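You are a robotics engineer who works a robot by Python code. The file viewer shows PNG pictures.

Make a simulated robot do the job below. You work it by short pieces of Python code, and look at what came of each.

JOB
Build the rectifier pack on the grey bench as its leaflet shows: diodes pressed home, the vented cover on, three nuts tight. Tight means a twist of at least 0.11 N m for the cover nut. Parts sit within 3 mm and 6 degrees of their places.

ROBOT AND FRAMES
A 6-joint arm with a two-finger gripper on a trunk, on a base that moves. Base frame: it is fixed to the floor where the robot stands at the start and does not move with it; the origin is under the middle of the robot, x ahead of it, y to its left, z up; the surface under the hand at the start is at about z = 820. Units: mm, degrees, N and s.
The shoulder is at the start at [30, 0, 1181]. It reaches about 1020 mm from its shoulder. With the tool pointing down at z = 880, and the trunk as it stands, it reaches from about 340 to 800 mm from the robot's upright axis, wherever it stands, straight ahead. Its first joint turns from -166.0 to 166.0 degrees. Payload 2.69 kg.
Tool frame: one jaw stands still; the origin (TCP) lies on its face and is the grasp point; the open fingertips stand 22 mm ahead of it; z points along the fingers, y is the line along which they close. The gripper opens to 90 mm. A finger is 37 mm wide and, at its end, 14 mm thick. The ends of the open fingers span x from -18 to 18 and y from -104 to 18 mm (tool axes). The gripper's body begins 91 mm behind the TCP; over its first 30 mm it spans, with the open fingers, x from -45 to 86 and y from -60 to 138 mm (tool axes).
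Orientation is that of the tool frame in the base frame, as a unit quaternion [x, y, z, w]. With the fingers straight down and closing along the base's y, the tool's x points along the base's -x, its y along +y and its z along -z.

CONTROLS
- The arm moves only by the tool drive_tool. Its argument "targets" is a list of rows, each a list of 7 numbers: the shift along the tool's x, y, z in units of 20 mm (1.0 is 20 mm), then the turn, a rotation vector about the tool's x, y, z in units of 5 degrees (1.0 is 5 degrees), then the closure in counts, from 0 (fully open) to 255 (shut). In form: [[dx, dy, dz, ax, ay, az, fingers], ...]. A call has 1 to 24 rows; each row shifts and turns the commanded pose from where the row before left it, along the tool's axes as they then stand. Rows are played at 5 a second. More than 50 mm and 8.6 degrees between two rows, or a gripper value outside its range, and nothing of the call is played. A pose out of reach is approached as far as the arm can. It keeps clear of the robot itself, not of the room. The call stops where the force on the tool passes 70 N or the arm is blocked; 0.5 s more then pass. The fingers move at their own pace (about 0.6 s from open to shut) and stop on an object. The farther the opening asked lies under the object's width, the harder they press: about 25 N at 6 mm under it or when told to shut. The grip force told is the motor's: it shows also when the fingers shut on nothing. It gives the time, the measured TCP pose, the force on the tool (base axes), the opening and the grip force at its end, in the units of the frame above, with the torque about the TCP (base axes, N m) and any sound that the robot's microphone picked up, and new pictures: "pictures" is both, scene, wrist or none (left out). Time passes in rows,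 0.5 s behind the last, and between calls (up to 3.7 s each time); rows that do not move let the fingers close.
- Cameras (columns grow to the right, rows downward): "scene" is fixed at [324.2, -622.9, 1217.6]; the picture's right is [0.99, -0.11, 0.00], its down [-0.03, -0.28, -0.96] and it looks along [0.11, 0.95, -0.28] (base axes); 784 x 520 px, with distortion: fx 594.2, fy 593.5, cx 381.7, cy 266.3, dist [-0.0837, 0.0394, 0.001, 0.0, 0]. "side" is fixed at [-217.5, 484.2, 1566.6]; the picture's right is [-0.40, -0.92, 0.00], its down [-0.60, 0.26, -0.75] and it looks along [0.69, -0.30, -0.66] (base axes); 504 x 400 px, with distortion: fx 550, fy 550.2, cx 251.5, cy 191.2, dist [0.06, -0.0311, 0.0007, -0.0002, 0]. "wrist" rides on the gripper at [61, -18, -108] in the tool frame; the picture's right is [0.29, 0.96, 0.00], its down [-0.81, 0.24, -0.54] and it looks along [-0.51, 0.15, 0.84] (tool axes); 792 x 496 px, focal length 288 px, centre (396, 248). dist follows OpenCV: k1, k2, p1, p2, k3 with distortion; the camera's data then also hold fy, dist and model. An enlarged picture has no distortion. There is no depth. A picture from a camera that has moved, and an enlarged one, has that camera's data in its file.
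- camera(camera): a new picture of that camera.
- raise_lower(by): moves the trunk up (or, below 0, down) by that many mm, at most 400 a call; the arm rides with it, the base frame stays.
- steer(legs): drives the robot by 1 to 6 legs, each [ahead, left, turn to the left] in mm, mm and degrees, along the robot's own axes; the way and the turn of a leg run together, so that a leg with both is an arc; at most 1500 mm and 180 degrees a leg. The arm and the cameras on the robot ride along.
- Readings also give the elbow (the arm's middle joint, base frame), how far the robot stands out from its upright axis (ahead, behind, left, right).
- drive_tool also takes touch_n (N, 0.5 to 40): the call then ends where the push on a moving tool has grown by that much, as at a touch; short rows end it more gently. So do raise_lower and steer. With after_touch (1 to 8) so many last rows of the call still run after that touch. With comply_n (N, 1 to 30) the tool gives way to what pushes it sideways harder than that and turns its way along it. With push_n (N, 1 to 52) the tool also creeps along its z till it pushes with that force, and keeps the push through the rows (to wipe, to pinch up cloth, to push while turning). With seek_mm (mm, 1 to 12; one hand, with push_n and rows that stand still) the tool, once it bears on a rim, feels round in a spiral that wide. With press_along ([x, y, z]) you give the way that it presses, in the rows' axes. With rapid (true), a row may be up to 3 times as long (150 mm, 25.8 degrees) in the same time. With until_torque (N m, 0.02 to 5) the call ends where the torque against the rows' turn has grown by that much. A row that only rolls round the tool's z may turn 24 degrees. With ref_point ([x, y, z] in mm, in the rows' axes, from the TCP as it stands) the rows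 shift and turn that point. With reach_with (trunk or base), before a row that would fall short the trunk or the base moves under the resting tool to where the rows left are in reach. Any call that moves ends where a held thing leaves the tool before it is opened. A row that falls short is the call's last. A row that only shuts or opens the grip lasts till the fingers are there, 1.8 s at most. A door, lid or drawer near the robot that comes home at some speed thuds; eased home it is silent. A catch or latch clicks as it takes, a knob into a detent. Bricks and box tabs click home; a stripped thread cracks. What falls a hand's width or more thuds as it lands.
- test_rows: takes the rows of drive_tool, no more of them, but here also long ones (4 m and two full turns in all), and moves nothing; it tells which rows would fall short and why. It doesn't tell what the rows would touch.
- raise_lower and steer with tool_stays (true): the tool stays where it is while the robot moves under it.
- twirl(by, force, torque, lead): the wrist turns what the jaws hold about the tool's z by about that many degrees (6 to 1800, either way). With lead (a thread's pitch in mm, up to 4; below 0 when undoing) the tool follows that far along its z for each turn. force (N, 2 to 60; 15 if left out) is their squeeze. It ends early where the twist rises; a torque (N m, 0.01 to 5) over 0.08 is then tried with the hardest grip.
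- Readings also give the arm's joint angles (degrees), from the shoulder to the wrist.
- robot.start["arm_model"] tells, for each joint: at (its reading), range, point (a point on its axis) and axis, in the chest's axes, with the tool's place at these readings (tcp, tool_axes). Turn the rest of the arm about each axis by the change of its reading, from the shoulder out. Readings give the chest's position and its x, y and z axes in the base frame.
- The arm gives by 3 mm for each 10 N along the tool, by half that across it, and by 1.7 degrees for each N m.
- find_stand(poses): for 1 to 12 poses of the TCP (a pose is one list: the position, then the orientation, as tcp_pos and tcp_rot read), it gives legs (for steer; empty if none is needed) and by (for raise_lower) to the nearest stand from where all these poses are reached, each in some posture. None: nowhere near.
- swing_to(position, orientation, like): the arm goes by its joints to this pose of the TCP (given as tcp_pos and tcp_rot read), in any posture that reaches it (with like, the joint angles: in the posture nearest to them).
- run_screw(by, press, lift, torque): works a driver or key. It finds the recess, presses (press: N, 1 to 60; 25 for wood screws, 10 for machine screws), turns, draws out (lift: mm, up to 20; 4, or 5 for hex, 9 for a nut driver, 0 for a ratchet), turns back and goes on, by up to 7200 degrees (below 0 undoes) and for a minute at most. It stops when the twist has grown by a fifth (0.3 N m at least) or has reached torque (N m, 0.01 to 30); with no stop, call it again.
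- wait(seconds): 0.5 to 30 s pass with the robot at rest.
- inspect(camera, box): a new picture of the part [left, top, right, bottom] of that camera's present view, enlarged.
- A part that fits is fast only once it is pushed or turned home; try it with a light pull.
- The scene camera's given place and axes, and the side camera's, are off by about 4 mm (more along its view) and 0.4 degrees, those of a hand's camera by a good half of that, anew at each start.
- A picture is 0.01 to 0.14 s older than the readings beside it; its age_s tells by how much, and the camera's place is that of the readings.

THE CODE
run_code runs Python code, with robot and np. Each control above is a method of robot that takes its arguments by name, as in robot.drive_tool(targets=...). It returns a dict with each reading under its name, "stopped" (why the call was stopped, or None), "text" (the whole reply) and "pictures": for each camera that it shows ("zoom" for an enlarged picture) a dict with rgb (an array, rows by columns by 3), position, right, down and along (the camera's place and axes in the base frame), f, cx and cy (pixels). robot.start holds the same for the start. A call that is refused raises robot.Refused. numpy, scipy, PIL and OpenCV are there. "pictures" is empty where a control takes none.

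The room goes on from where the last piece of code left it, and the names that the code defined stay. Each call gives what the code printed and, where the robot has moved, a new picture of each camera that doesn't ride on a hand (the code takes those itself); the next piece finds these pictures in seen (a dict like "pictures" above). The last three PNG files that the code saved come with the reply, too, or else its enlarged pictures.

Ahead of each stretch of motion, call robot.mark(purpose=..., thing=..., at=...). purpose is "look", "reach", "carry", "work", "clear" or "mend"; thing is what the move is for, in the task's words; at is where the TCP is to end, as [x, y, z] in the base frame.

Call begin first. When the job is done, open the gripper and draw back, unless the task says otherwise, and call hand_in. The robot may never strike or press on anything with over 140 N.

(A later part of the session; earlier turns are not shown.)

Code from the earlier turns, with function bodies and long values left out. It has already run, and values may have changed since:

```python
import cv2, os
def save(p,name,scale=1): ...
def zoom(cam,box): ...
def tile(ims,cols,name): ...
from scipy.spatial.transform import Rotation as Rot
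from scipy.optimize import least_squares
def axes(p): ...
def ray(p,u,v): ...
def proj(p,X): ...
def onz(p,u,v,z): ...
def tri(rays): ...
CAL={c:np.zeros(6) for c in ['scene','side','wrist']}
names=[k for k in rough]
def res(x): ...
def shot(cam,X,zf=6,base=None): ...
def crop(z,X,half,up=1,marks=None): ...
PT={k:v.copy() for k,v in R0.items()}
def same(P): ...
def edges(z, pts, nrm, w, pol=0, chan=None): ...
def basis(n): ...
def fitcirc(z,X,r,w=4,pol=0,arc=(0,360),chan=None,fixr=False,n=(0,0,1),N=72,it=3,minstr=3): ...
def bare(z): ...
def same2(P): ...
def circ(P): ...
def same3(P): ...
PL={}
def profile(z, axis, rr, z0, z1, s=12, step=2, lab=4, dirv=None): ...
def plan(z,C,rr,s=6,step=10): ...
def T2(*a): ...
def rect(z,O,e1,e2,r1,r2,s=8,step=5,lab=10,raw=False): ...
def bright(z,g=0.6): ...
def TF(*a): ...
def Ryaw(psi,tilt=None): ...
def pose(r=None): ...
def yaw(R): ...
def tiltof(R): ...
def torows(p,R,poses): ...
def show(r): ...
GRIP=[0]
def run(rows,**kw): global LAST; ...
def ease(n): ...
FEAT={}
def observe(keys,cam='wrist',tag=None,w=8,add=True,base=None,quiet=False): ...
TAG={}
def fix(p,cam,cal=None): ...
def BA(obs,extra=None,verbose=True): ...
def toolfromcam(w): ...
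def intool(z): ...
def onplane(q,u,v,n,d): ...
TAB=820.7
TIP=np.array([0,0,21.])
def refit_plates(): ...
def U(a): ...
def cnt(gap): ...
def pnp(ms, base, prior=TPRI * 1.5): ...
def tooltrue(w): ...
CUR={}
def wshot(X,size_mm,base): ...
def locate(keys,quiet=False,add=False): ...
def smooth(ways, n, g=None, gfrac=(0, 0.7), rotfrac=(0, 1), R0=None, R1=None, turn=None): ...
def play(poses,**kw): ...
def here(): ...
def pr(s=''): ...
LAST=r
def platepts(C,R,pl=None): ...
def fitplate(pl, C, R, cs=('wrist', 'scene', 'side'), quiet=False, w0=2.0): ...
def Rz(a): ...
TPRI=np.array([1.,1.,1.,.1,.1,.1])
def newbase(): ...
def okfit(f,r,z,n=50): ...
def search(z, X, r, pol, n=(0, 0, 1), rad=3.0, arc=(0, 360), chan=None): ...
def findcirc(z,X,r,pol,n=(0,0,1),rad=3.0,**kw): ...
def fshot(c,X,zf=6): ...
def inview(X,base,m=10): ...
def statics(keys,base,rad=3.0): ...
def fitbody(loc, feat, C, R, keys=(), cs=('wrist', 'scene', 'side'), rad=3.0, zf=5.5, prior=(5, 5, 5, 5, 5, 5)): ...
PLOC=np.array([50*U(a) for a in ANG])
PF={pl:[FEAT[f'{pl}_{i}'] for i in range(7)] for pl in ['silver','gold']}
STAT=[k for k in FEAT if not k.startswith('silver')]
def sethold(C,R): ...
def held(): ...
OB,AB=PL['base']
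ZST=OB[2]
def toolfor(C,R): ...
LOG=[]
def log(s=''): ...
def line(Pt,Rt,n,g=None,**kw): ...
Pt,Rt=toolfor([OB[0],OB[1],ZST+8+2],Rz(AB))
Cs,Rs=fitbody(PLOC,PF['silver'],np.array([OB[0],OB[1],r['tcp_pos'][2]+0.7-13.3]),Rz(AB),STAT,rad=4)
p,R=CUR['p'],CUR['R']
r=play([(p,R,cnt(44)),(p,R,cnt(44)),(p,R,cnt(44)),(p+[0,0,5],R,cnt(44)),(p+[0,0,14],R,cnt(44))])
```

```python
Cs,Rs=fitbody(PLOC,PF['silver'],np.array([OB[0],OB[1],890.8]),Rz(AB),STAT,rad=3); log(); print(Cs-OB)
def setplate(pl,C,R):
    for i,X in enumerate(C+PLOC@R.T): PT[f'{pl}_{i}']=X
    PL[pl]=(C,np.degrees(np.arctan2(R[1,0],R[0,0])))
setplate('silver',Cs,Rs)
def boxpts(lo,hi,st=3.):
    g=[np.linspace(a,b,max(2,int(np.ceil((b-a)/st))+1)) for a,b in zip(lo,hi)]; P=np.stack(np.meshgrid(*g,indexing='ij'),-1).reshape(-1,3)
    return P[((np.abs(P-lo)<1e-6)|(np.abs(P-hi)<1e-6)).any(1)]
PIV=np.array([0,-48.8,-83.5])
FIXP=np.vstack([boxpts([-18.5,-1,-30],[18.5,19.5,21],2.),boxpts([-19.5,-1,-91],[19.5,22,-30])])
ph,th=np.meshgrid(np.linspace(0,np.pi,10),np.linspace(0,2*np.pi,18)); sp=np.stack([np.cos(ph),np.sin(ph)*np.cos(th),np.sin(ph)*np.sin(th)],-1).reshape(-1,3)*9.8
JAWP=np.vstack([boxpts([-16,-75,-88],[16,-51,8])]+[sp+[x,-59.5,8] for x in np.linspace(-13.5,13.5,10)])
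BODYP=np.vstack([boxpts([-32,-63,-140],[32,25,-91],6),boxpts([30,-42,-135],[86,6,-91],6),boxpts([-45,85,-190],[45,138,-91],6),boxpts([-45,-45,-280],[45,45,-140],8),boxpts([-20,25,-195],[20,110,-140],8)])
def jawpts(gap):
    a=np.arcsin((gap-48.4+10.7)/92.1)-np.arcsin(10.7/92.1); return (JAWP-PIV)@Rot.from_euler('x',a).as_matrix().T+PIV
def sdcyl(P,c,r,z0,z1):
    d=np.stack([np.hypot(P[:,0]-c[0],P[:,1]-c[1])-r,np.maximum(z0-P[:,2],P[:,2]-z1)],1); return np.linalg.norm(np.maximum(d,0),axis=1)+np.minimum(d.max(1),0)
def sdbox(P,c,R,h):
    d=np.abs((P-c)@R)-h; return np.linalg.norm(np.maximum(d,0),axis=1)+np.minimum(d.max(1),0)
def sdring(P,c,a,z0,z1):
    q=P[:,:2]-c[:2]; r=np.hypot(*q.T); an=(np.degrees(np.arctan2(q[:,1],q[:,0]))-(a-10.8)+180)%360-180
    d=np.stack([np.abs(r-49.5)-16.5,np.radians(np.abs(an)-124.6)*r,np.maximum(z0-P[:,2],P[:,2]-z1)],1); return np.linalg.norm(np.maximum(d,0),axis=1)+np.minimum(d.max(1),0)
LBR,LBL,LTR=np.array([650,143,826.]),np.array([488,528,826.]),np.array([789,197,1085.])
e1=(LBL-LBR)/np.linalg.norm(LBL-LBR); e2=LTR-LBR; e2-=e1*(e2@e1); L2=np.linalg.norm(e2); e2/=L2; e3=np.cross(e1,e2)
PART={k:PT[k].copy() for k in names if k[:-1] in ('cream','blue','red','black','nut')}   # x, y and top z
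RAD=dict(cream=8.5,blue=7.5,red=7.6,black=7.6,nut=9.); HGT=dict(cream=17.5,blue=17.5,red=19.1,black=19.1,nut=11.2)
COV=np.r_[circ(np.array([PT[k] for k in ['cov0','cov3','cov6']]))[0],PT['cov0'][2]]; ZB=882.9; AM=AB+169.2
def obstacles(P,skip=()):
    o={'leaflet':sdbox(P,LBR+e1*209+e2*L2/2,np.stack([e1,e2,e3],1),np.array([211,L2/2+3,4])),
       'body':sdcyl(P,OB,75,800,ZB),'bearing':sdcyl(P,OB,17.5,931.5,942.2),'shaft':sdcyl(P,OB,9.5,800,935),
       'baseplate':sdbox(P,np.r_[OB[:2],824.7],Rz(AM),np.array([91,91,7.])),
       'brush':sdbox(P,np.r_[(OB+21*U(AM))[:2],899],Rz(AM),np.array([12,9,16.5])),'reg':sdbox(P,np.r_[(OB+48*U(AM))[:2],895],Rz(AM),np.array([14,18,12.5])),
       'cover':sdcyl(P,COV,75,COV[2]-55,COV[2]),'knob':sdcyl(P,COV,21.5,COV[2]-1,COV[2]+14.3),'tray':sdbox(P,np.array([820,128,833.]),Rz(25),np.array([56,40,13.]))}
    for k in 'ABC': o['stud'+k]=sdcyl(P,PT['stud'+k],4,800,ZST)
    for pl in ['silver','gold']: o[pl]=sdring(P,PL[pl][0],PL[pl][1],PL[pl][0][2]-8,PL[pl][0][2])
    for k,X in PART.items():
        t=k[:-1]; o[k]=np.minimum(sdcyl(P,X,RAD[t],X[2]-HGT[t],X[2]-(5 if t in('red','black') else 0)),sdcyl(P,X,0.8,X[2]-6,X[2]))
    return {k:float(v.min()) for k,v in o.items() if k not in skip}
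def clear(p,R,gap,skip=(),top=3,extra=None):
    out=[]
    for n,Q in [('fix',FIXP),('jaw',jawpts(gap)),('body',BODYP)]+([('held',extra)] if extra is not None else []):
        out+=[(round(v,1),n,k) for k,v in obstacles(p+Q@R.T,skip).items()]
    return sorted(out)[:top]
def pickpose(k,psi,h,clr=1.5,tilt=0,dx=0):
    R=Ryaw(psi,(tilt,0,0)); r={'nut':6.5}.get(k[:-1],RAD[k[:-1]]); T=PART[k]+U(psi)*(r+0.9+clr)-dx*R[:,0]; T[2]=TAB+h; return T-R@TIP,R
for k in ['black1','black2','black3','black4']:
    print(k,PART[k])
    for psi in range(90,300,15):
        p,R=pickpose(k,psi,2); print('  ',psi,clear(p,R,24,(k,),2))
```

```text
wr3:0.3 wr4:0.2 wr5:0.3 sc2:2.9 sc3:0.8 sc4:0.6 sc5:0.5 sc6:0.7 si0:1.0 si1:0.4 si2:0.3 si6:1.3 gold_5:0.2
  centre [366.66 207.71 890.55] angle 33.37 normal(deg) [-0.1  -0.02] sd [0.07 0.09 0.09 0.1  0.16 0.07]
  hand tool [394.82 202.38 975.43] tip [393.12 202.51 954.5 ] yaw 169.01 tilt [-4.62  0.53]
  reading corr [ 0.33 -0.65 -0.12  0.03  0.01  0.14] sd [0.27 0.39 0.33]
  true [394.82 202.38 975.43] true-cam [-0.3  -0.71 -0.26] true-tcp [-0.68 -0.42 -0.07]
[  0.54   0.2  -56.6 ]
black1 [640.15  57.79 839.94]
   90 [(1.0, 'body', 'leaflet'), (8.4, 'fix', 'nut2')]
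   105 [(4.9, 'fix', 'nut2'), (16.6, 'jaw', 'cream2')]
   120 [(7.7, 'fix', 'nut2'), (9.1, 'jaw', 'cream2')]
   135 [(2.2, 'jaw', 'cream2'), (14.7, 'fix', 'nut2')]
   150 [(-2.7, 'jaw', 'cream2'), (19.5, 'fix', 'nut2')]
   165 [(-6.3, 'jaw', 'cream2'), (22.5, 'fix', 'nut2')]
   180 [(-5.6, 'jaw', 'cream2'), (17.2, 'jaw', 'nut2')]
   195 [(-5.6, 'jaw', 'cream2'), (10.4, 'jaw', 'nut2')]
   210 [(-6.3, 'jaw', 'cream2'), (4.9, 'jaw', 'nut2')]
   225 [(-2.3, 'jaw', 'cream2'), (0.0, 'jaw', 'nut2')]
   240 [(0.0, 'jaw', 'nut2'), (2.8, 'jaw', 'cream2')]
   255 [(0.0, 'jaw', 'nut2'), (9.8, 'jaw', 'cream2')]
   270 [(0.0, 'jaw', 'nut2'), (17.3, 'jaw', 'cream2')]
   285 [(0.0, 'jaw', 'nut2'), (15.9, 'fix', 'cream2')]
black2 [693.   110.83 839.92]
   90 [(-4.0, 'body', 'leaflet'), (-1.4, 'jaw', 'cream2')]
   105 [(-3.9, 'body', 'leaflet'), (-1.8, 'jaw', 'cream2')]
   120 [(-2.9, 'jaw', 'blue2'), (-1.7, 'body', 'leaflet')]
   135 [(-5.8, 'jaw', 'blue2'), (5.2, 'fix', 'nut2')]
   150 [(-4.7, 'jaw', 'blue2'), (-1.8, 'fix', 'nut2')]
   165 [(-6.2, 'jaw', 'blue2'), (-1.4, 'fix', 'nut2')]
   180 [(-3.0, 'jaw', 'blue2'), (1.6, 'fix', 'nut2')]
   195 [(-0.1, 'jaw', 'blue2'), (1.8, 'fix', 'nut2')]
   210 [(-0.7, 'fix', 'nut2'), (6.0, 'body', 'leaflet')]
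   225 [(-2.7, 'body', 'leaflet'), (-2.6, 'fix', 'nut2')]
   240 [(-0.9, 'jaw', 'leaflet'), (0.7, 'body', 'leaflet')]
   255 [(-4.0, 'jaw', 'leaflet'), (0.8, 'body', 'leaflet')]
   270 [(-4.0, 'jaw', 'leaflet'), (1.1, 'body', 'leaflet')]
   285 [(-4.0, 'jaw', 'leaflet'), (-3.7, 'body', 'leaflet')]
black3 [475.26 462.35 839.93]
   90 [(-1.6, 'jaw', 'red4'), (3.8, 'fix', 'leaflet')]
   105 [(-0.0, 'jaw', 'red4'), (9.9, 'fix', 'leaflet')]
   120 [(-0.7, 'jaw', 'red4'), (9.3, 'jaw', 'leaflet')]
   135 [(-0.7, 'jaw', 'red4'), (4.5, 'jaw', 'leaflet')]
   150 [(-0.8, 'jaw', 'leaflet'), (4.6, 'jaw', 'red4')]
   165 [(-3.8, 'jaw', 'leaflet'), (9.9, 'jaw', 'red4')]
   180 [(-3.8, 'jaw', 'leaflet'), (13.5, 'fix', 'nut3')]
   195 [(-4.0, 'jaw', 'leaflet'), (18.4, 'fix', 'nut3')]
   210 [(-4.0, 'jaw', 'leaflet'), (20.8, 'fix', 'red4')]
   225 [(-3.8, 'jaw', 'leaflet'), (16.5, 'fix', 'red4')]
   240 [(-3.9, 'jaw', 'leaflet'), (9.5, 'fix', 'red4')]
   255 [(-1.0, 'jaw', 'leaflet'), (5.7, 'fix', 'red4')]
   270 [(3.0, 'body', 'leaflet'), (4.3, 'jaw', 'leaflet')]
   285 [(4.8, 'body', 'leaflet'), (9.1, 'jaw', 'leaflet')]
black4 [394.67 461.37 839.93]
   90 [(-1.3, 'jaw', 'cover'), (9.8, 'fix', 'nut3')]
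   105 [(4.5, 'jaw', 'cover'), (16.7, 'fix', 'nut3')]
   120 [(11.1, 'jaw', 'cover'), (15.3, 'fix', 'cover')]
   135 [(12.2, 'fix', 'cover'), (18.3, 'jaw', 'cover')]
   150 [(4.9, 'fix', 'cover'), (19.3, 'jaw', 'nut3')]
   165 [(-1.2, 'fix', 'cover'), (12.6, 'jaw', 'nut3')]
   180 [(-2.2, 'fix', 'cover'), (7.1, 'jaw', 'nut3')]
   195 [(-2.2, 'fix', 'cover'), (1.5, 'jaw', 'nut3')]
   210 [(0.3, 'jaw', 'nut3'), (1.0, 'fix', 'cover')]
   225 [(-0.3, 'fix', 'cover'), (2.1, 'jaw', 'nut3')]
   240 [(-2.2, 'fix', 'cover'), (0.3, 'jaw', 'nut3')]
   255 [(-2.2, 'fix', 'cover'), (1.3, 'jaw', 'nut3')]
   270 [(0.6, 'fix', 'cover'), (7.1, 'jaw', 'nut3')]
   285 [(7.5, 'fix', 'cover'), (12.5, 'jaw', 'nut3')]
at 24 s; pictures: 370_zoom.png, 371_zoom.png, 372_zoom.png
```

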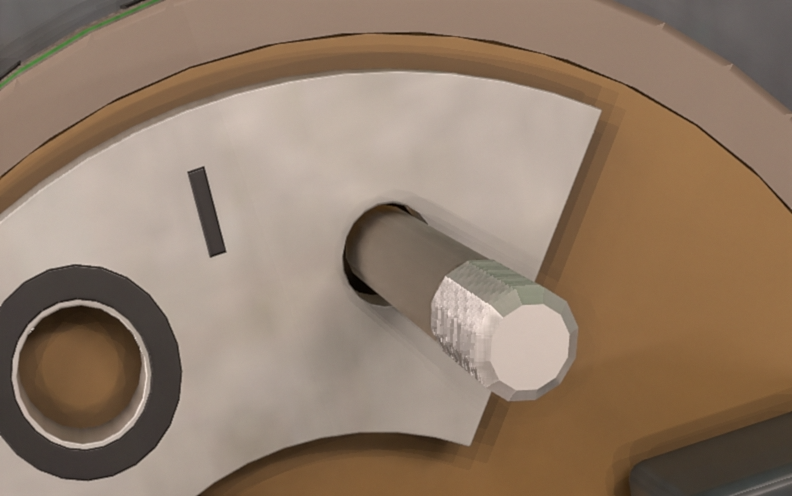

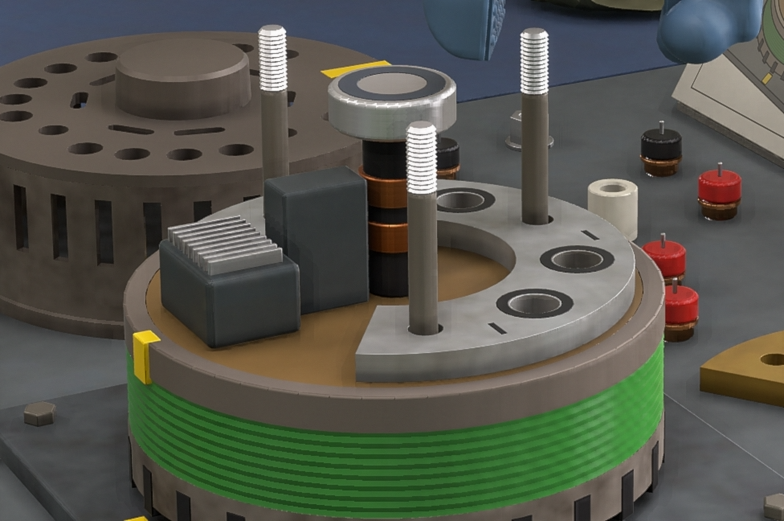

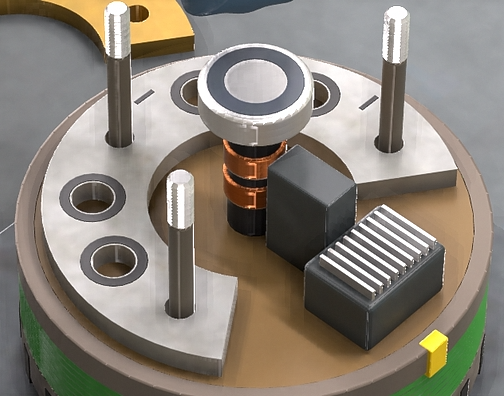

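```python
FIXs=FIXP[(FIXP[:,2]>-5)|(np.arange(len(FIXP))%3==0)]
def bestpicks(k,h=2,gap=22,gone=(),psis=range(-60,300,10),dxs=(-6,-3,0,3,6),tilt=0):
    out=[]; J=jawpts(gap)[::2]; Q=np.vstack([FIXs[::2],J,BODYP[::2]])
    for psi in psis:
        b=[]
        for dx in dxs:
            p,R=pickpose(k,psi,h,dx=dx,tilt=tilt); o=obstacles(p+Q@R.T,(k,)+tuple(gone)); m=min(o,key=o.get); b.append((round(min(o[m],8)-0.15*abs(dx),1),dx,m))
        b=max(b); 
        if b[0]>2: out.append((psi,)+b)
    return out
import time; t=time.time()
print('black1',bestpicks('black1',psis=range(90,300,10)))
print('black2',bestpicks('black2',gone=('black1',)))
print('black2 w/o cream2',bestpicks('black2',gone=('black1','cream2'),psis=range(90,300,10)))
print('black3',bestpicks('black3',psis=range(90,310,10)))
print('black4',bestpicks('black4',psis=range(90,310,10)))
print(time.time()-t)
```

```text
black1 [(90, 7.1, -6, 'nut2'), (100, 6.8, -6, 'nut2'), (110, 7.1, -6, 'nut2'), (120, 7.7, 0, 'nut2'), (130, 7.5, -3, 'cream2'), (140, 5.7, -6, 'cream2'), (150, 2.8, -6, 'cream2'), (250, 3.0, 0, 'nut2'), (260, 3.0, 0, 'nut2'), (270, 2.9, 0, 'nut2'), (280, 3.2, 6, 'nut2'), (290, 7.1, 6, 'nut2')]
black2 []
black2 w/o cream2 [(120, 2.3, -6, 'blue2')]
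black3 [(140, 2.6, 0, 'red4'), (250, 2.6, 6, 'leaflet'), (260, 6.3, 6, 'leaflet'), (270, 7.1, 6, 'red4'), (280, 6.9, 3, 'leaflet'), (290, 6.9, 0, 'leaflet'), (300, 6.6, 0, 'nut3')]
black4 [(90, 3.4, 6, 'nut3'), (100, 7.1, 6, 'nut3'), (110, 7.5, 3, 'cover'), (120, 8.0, 0, 'cover'), (130, 8.0, 0, 'cover'), (140, 8.0, 0, 'cover'), (150, 7.5, 3, 'cover'), (160, 6.3, 6, 'cover'), (170, 3.1, 6, 'cover'), (270, 4.1, -3, 'cover'), (280, 7.5, -3, 'cover'), (290, 8.0, 0, 'cover'), (300, 8.0, 0, 'cover')]
34.8193781375885
at 24 s; pictures: none, as the robot has not moved
```

```python
def pathclear(poses,skip=(),extra=None,sub=2):
    prev=(CUR['p'],CUR['R'],GRIP[0]); worst=[]
    for i,(q,Q,g) in enumerate(poses):
        for s in np.arange(1,sub+1)/sub:
            p=prev[0]+(q-prev[0])*s; R=prev[1]@Rot.from_rotvec(Rot.from_matrix(prev[1].T@Q).as_rotvec()*s).as_matrix(); gap=max(90.4-0.351*g,13)
            for n,P in [('fix',FIXs[::3]),('jaw',jawpts(gap)[::4]),('body',BODYP[::2])]+([('held',extra)] if extra is not None else []):
                o=obstacles(p+P@R.T,skip); m=min(o,key=o.get); worst.append((round(o[m],1),i,n,m))
        prev=(q,Q,g)
    seen_=set(); out=[]
    for w in sorted(worst):
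        if (w[2],w[3]) not in seen_: seen_.add((w[2],w[3])); out.append(w)
    return out[:4]
def nrows(ways,R1,turn=None,v=30,w=6.3,mn=6):
    L=np.linalg.norm(np.diff(np.array(ways,float),axis=0),axis=1).sum(); d=abs((yaw(R1)-yaw(CUR['R'])+180)%360-180) if turn is None else abs(turn)
    return int(max(mn,np.ceil(L/v),np.ceil(d/w/0.9)+1))
Pg,Rg=pickpose('black1',125,2); hov=Pg+[0,0,24]; p=CUR['p']
ways=[p,p+[30,-25,25],hov+[-30,10,110],hov+[0,0,50],hov]
poses=smooth(ways,nrows(ways,Rg),g=cnt(23),R0=CUR['R'],R1=Rg,rotfrac=(0.05,0.9),gfrac=(0.2,0.4)); print(len(poses),pathclear(poses))
robot.mark(purpose='reach',thing='black diode',at=Pg.tolist())
r=play(poses); b=newbase(); save(b,'a.png')
z=wshot(PART['black1']-[0,0,8],40,b); z2=fshot('scene',PART['black1']+[0,0,10]); tile([bright(z),bright(z2)],2,'b.png')
```

```text
13 [(10.7, 12, 'fix', 'black1'), (15.9, 0, 'fix', 'bearing'), (17.9, 12, 'jaw', 'cream2'), (32.7, 2, 'fix', 'studA')]
t 28.1 tcp [636.5  66.9 869.3] yaw 125.17 tilt [-0.05 -0.62] F [-0.5, 0.6, -0.4] T [-0.03, 0.01, -0.03] gap 22.8 grip 0.1 stopped None q [-6.2, 53.8, 0.0, 90.1, 0.7, 35.3, -29.5]
at 28 s; pictures: scene, side, a.png, b.png
```

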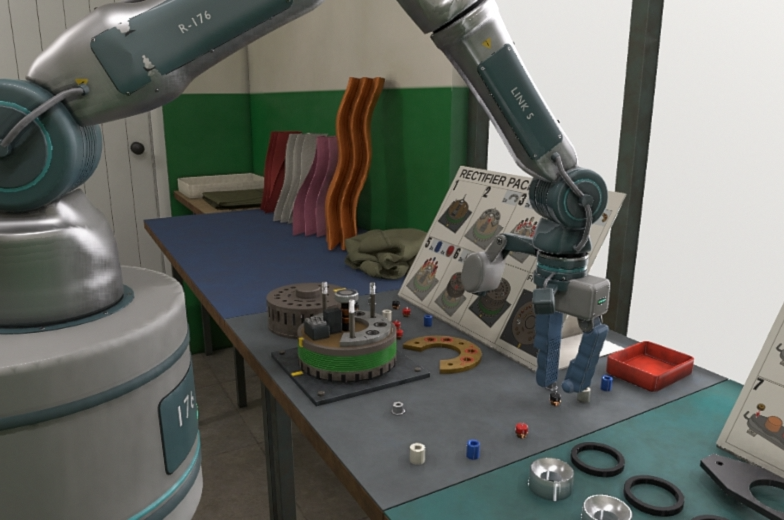

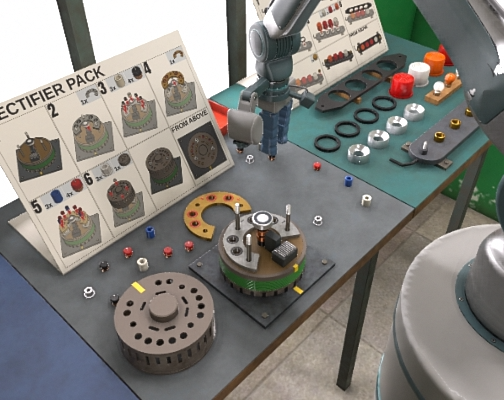

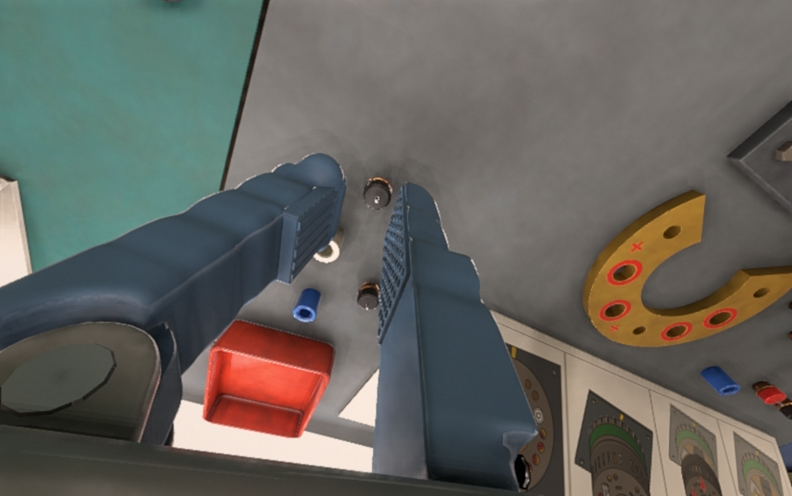

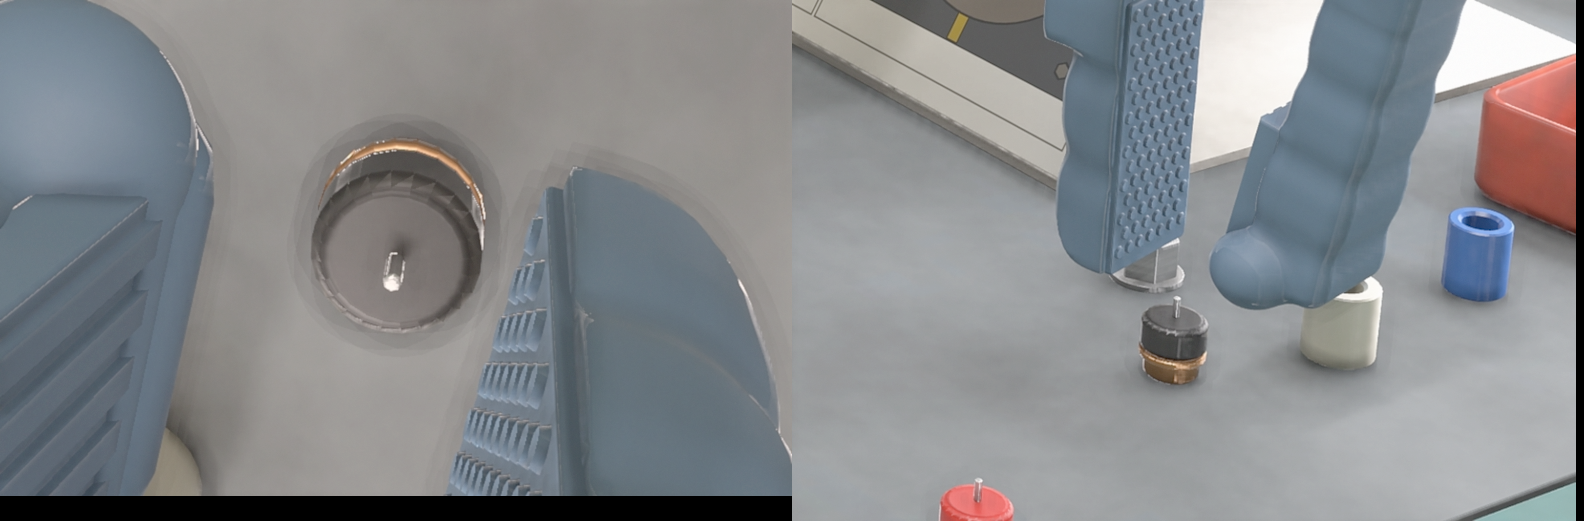

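```python
from scipy.spatial import ConvexHull
SHAPE={'diode':[[(5.5,0),(6.2,0.8),(6.2,5)],[(7.55,5.05),(7.55,6.2)],[(7.35,6.2),(7.35,13.2),(6.5,14.1)],[(0.75,14),(0.75,19.1)]],
       'cream':[[(8.2,0),(8.5,0.3),(8.5,17.2),(8.2,17.5)]],'blue':[[(7.2,0),(7.5,0.3),(7.5,17.2),(7.2,17.5)]]}
TH=np.radians(np.arange(0,360,5.)); RING=np.stack([np.cos(TH),np.sin(TH),0*TH],1)
def ringpts(piece): return np.vstack([RING*r+[0,0,h] for r,h in piece])
def hidden(X,cam,gap):
    # are the points X hidden from the camera's place by the fingers?
    p,R=CUR['p'],CUR['R']; a=(X-p)@R; c=(cam-p)@R; d=c-a; d/=np.linalg.norm(d,axis=1)[:,None]
    S=(a[:,None]+d[:,None]*np.arange(0.5,110,1.5)[None,:,None]).reshape(-1,3)
    h=(np.abs(S[:,0])<19)&(S[:,1]>-1.7)&(S[:,1]<22)&(S[:,2]<21.7)
    an=np.arcsin((gap-48.4+10.7)/92.1)-np.arcsin(10.7/92.1); J=(S-PIV)@Rot.from_euler('x',an).as_matrix()+PIV
    h|=np.linalg.norm(J-np.stack([np.clip(J[:,0],-13.5,13.5),0*J[:,0]-59.5,0*J[:,0]+8],1),axis=1)<10.6
    h|=(np.abs(J[:,0])<16.5)&(J[:,1]>-77)&(J[:,1]<-47.5-0.075*(J[:,2]+27))&(J[:,2]<9)
    return h.reshape(len(X),-1).any(1)
def outline(q,pieces,C,R,step=4.):
    Ls=[ringpts(pc) if isinstance(pc,list) else pc for pc in pieces]; U_=[proj(q,C+L@R.T) for L in Ls]; Hs=[ConvexHull(u) for u in U_]; loc=[];nr=[]
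    for j,(L,u,H) in enumerate(zip(Ls,U_,Hs)):
        v=np.r_[H.vertices,H.vertices[0]]; seg=np.linalg.norm(np.diff(u[v],axis=0),axis=1); s=np.r_[0,np.cumsum(seg)]; t=np.arange(0,s[-1],step)
        i=np.searchsorted(s,t,'right')-1; f=((t-s[i])/seg[i])[:,None]; l=L[v[i]]*(1-f)+L[v[i+1]]*f; uu=u[v[i]]*(1-f)+u[v[i+1]]*f
        d=(u[v[i+1]]-u[v[i]])/seg[i][:,None]; n=np.stack([d[:,1],-d[:,0]],1); keep=np.ones(len(t),bool)
        for k,H2 in enumerate(Hs):
            if k!=j: keep&=(uu@H2.equations[:,:2].T+H2.equations[:,2]).max(1)>0.5
        loc.append(l[keep]); nr.append(n[keep])
    return np.vstack(loc),np.vstack(nr)
def fitsolid(pieces,C,R,prior,keys=(),cs=('wrist','scene','side'),wins=(2.5,1.5,0.8,0.5,0.4),base=None,name=None,mid=9,hprior=None,size=40,quiet=False):
    # fits the solid's pose (prior: sd of shift and tilt) and the hand's pose together
    base=base or newbase(); tag=base['tag']; st=statics(keys,base); C0,R0_=np.array(C,float),R; x=np.r_[np.zeros(5),TAG[tag]]; prior=np.array(prior,float); hprior=TPRI if hprior is None else hprior
    zs=[wshot(C+R[:,2]*mid,size,base) if c=='wrist' else fshot(c,C+R[:,2]*mid) for c in cs]
    def unp(x): return C0+x[:3],Rot.from_rotvec(np.radians([x[3],x[4],0])).as_matrix()@R0_
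    for it,w in enumerate(wins):
        C,R=unp(x); TAG[tag]=x[5:]; p,Rt=tooltrue(base); CUR.update(p=p,R=Rt); M=[]
        for z in zs:
            q=fix(z,z['cam']); loc,nr=outline(q,pieces,C,R,max(2.5,0.45*z['pxmm'])); X=C+loc@R.T
            vis=~hidden(X,q['position'],LAST['finger_gap']+0.5); loc,nr,X=loc[vis],nr[vis],X[vis]
            if len(X)<8: continue
            uv=proj(q,X); off,sg=edges(z,uv,nr,max(2,w*z['pxmm'])); ok=sg>3; M.append((z,loc[ok],nr[ok],(uv+off[:,None]*nr)[ok]))
        def fn(x):
            C,R=unp(x); cal=CAL['wrist']+x[5:]
            out=[((proj(fix(z,z['cam'],cal if z['cam']=='wrist' else None),C+loc@R.T)-E)*nr).sum(1)/z['pxmm']/max(0.15,0.3*w) for z,loc,nr,E in M]
            out+=[(proj(fix(z,'wrist',cal),X)[0]-uv)/0.5 for X,z,uv,k in st]
            return np.concatenate(out)
        def full(x): e=fn(x); return np.r_[np.sign(e)*np.sqrt(np.log1p(e*e)),x[:5]/prior,x[5:]/hprior]
        s=least_squares(full,x); x=s.x
    C,R=unp(x); TAG[tag]=x[5:]; p,Rt=tooltrue(base); CUR.update(p=p,R=Rt); e=fn(x); sd=np.sqrt(np.diag(np.linalg.inv(s.jac.T@s.jac))); i=0; txt=[]
    for z,loc,nr,E in M: txt.append('%s n%d in%.0f%%'%(z['cam'],len(E),100*np.mean(np.abs(e[i:i+len(E)])<1.2) if len(E) else 0)); i+=len(E)
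    if not quiet:
        print(txt,' '.join('%s:%.1f'%(m[3],np.linalg.norm(e[i+2*j:i+2*j+2])*.5) for j,m in enumerate(st))); print('  part',C,'axis(deg)',np.degrees(R[:2,2]),'sd',sd[:5],'in tool',(C-p)@Rt,np.degrees(R[:,2]@Rt)[:2]); pr('  hand'); print('  corr',x[5:],'sd',sd[5:8])
    if name:
        ims=[]
        for z in zs:
            q=fix(z,z['cam']); loc,nr=outline(q,pieces,C,R,max(2.5,0.7*z['pxmm'])); half=int(size*0.42*z['pxmm']); up=480/(2*half); u,v=proj(q,C+R[:,2]*mid)[0]
            im=cv2.warpAffine(bright(z,0.7)['rgb'],np.float32([[up,0,240-u*up],[0,up,240-v*up]]),(480,480),flags=cv2.INTER_CUBIC)
            for m in (proj(q,C+loc@R.T)-[u,v])*up+240: cv2.circle(im,(int(m[0]*16),int(m[1]*16)),14,(0,255,0),-1,cv2.LINE_AA,4)
            ims.append(im)
        tile(ims,3,name)
    return C,R
I3=np.eye(3); STAT=list(FEAT)
def foot(k): return np.r_[PART[k][:2],PART[k][2]-HGT[k[:-1]]]
Cd,Rd=fitsolid(SHAPE['diode'],foot('black1'),I3,[.3,.3,.1,.05,.05],STAT,name='a.png'); log(); print('aim',hov)
```

```text
['wrist n97 in67%', 'scene n95 in72%', 'side n21 in62%'] gold_0:6.3 gold_1:6.3 gold_2:5.5 gold_3:4.4 gold_5:5.2 gold_6:5.1
  part [640.21  57.93 820.79] axis(deg) [-0.01  0.  ] sd [0.04 0.06 0.04 0.05 0.05] in tool [ 1.18 -9.82 47.65] [-0.72  0.09]
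  hand tool [635.08  66.24 868.47] tip [635.28  66.42 847.47] yaw 125.07 tilt [-0.08 -0.73]
  corr [ 0.1   0.15  0.27 -0.02 -0.05  0.06] sd [0.12 0.16 0.14]
  true [635.08  66.24 868.47] true-cam [ 0.19  0.24 -0.12] true-tcp [-1.42 -0.66 -0.83]
aim [634.42  65.98 867.7 ]
at 28 s; pictures: a.png
```

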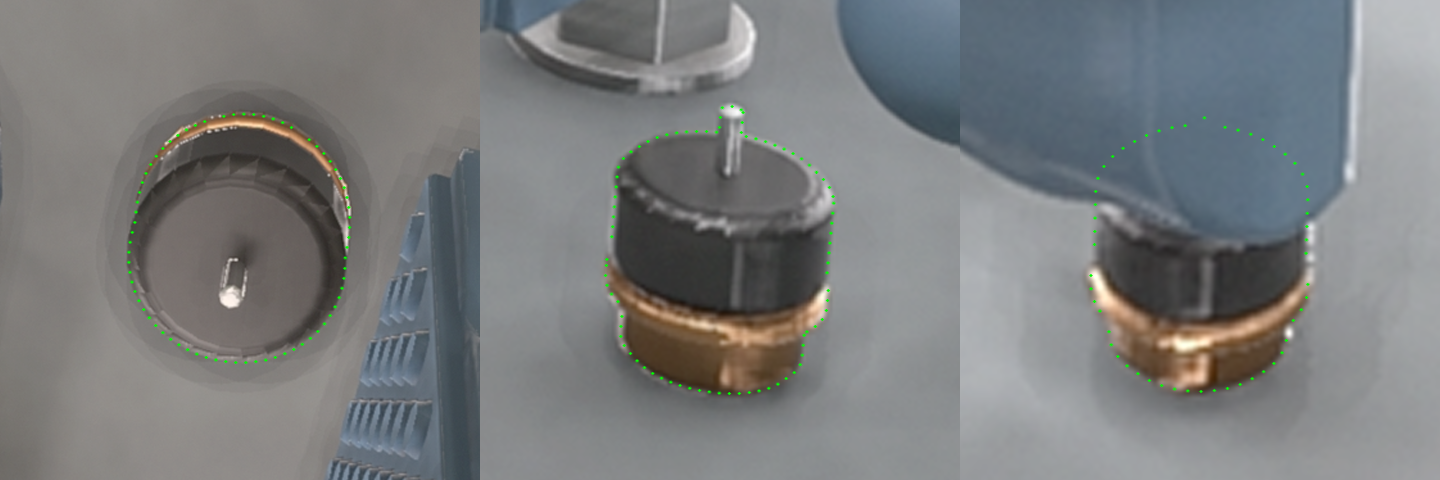

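```python
def prebase(keys,quiet=True):
    base=newbase(); st=statics(keys,base)
    if st:
        TAG[base['tag']],e,sd=pnp([m[:3] for m in st],base,prior=np.array([1,1,1,.12,.12,.12]))
        if not quiet: print(TAG[base['tag']],sd,np.round(e,1).tolist())
    p,R=tooltrue(base); CUR.update(p=p,R=R); return base
b=prebase(STAT,False); pr()
Cd,Rd=fitsolid(SHAPE['diode'],foot('black1'),I3,[.3,.3,.1,.05,.05],STAT,name='a.png',base=b); log()
```

```text
[ 0.32  0.2   0.84 -0.    0.01  0.09] [0.13 0.2  0.26 0.05 0.04 0.03] [[-0.1, 0.3], [0.3, -0.3], [-0.0, -0.2], [-0.4, 0.6], [0.3, -0.2], [0.0, -0.3], [-0.1, 0.2]]
 tool [635.01  66.7  867.99] tip [635.19  66.89 846.99] yaw 125.07 tilt [-0.14 -0.69]
['wrist n92 in10%', 'scene n95 in73%', 'side n20 in65%'] gold_0:8.6 gold_1:5.9 gold_2:4.8 gold_3:4.2 gold_4:2.1 gold_5:2.9 gold_6:5.8
  part [640.21  57.91 820.78] axis(deg) [-0.01  0.  ] sd [0.04 0.06 0.04 0.05 0.05] in tool [ 1.04 -9.56 48.  ] [-0.69  0.07]
  hand tool [635.09  65.95 868.8 ] tip [635.29  66.11 847.8 ] yaw 125.19 tilt [-0.06 -0.7 ]
  corr [-0.19  0.22 -0.13  0.01  0.   -0.05] sd [0.11 0.15 0.13]
  true [635.09  65.95 868.8 ] true-cam [ 0.2  -0.05  0.21] true-tcp [-1.41 -0.95 -0.5 ]
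at 28 s; pictures: a.png
```

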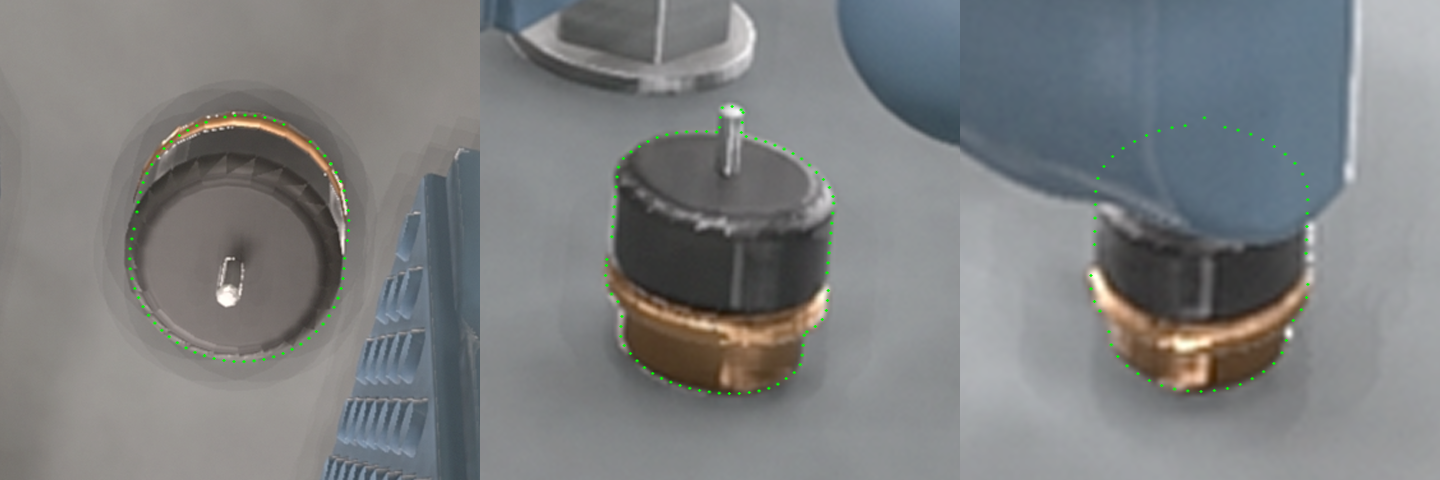

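```python
def fix(p,cam,cal=None):
    if p.get('fixed'): return p
    if cal is None:
        cal=CAL[cam]
        if cam=='wrist' and p.get('tag') in TAG: cal=cal+TAG[p['tag']]
    A=axes(p); U_,_,Vt=np.linalg.svd(A); A=U_@Vt
    q=dict(p); q['position']=np.array(p['position'],float)+cal[:3]@A
    q['right'],q['down'],q['along']=Rot.from_rotvec(np.radians(cal[3:])).as_matrix().T@A
    q['fixed']=True
    return q
b=prebase(STAT)
Cd,Rd=fitsolid(SHAPE['diode'],foot('black1'),I3,[.3,.3,.1,.05,.05],STAT,name='a.png',base=b); log()
```

```text
['wrist n98 in70%', 'scene n94 in71%', 'side n20 in65%'] gold_0:1.3 gold_1:0.4 gold_2:0.3 gold_3:0.2 gold_4:1.4 gold_5:1.0 gold_6:0.5
  part [640.21  57.93 820.78] axis(deg) [-0.01  0.  ] sd [0.04 0.06 0.04 0.05 0.05] in tool [ 1.35 -9.81 47.99] [-0.69  0.01]
  hand tool [635.21  66.4  868.78] tip [635.41  66.54 847.79] yaw 125.11 tilt [-0.   -0.69]
  corr [ 0.18  0.61  0.12  0.03 -0.09 -0.01] sd [0.11 0.15 0.14]
  true [635.21  66.4  868.78] true-cam [0.31 0.4  0.2 ] true-tcp [-1.29 -0.5  -0.52]
at 28 s; pictures: a.png
```

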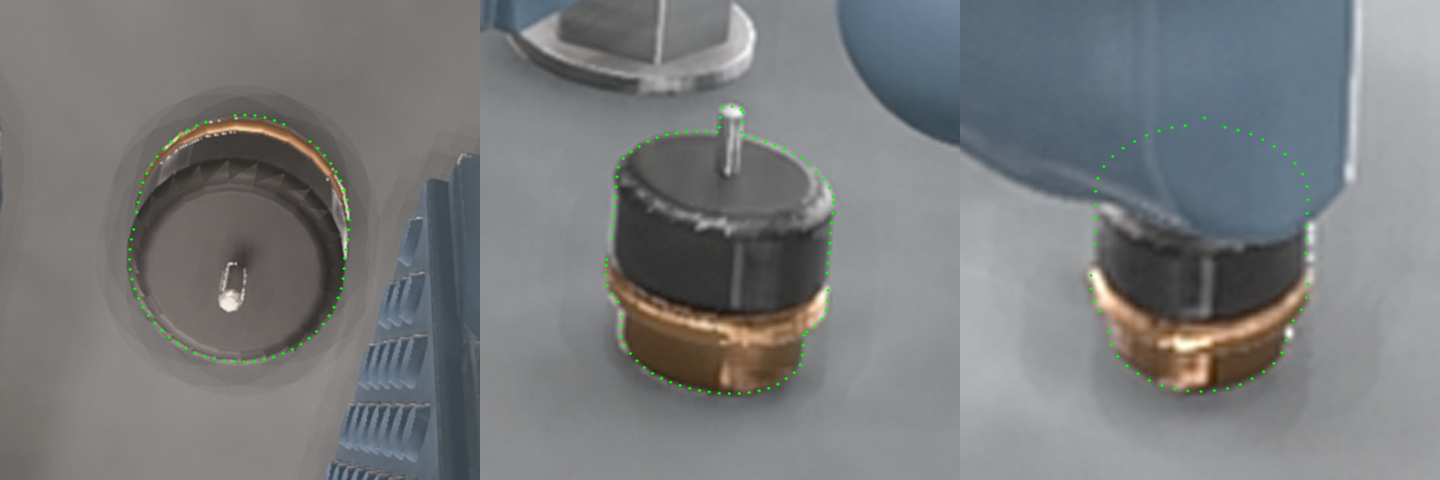

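```python
def descend(Pg,Rg,side=0.9,n=5):
    p,R=CUR['p'],CUR['R']; H=p[2]-Pg[2]; out=[]; y=Rg[:,1]*[1,1,0]
    fr=[.14,.42,.72,.92,1.0] if n==5 else list(ease(n))
    for i,f in enumerate(fr):
        a=min(1,(i+1)/2); q=np.r_[p[:2]+(Pg[:2]+side*y[:2]-p[:2])*a,p[2]-H*f]
        out.append((q,R@Rot.from_rotvec(Rot.from_matrix(R.T@Rg).as_rotvec()*a).as_matrix(),GRIP[0]))
    out.append((Pg,Rg,GRIP[0])); return out
PART['black1'][:2]=Cd[:2]
Pg,Rg=pickpose('black1',125,1.5,clr=0.1)
r=play(descend(Pg,Rg))
b=prebase(STAT); Cd,Rd=fitsolid(SHAPE['diode'],foot('black1'),I3,[.5,.5,.1,.5,.5],STAT,name='a.png',base=b); log(); print('aim',Pg)
```

```text
t 29.7 tcp [635.4  65.8 843.9] yaw 125.17 tilt [-0.14  0.07] F [0.2, -1.0, 0.2] T [0.0, -0.01, 0.0] gap 22.8 grip 0.1 stopped None q [-6.2, 56.8, 0.0, 88.7, 0.0, 34.4, -28.9]
['wrist n106 in68%', 'scene n69 in71%'] gold_1:0.2 gold_2:0.2 gold_3:0.6 gold_4:1.0 gold_5:0.8 gold_6:0.7
  part [640.86  57.4  820.75] axis(deg) [-0.63 -0.27] sd [0.08 0.14 0.07 0.35 0.28] in tool [-0.29 -9.39 22.89] [0.75 0.14]
  hand tool [635.24  64.93 843.63] tip [635.22  64.92 822.63] yaw 125.13 tilt [0.   0.08]
  corr [-0.26  1.08 -0.05  0.04 -0.11 -0.  ] sd [0.11 0.16 0.14]
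  true [635.24  64.93 843.63] true-cam [0.89 0.33 0.58] true-tcp [-0.16 -0.87 -0.27]
aim [635.28  64.98 843.2 ]
at 30 s; pictures: scene, side, a.png
```

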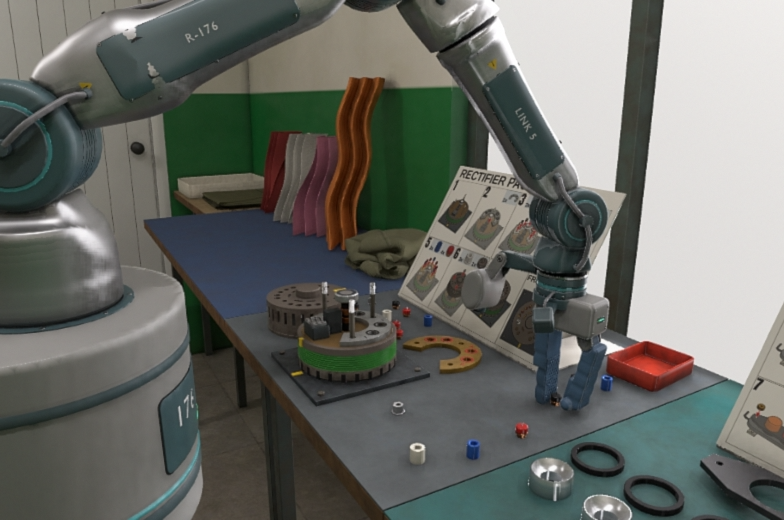

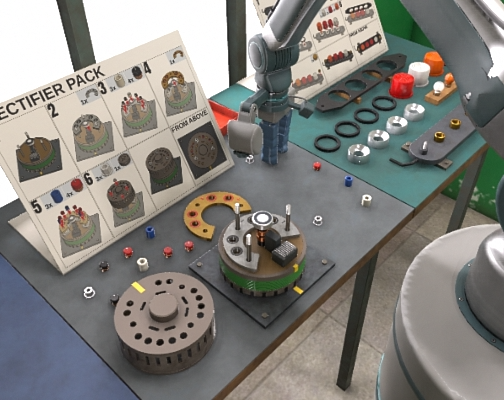

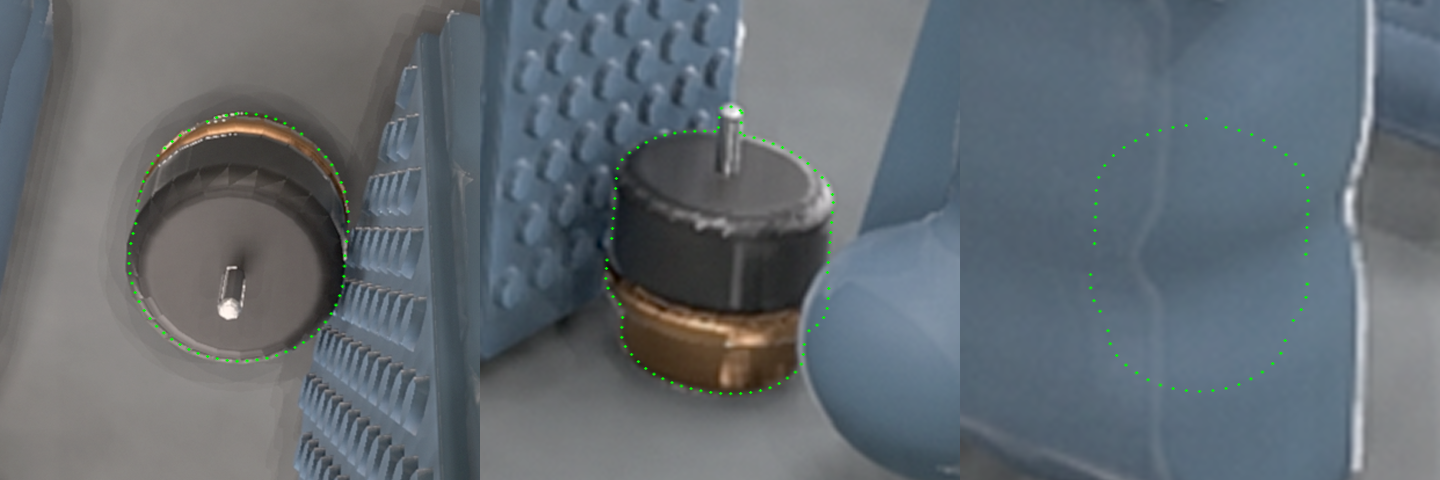

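```python
p,R=CUR['p'],CUR['R']
r=play([(p-[0,0,0.3],R,cnt(11))]*3)
b=prebase(STAT); Cd,Rd=fitsolid(SHAPE['diode'],Cd,I3,[1,1,1,4,4],STAT,name='a.png',base=b); log()
tile([bright(wshot(Cd+[0,0,9],50,b)),bright(fshot('scene',Cd+[0,0,10]))],2,'b.png')
```

```text
t 30.9 tcp [636.6  64.  842.5] yaw 125.17 tilt [-0.1   0.33] F [0.0, 0.0, 2.0] T [-0.03, 0.03, -0.02] gap 13.5 grip 14.5 stopped None q [-6.1, 57.0, 0.0, 88.3, 0.0, 34.8, -28.9]
  > mean force: [-0.59, -0.12, 0.55]
['wrist n67 in66%', 'scene n47 in62%'] gold_1:0.2 gold_2:0.1 gold_3:1.1 gold_4:0.3 gold_5:0.5 gold_6:0.5
  part [641.78  60.04 820.31] axis(deg) [ -7.42 -12.96] sd [0.11 0.18 0.11 0.63 0.65] in tool [-2.18 -7.34 22.34] [13.8 -6.2]
  hand tool [635.89  64.81 842.69] tip [635.78  64.79 821.69] yaw 125.10 tilt [-0.14  0.29]
  corr [ 1.24  0.43 -0.01  0.04 -0.1   0.04] sd [0.11 0.17 0.16]
  true [635.89  64.81 842.69] true-cam [-0.64  0.85  0.2 ] true-tcp [-0.71  0.81  0.19]
at 31 s; pictures: scene, side, a.png, b.png
```

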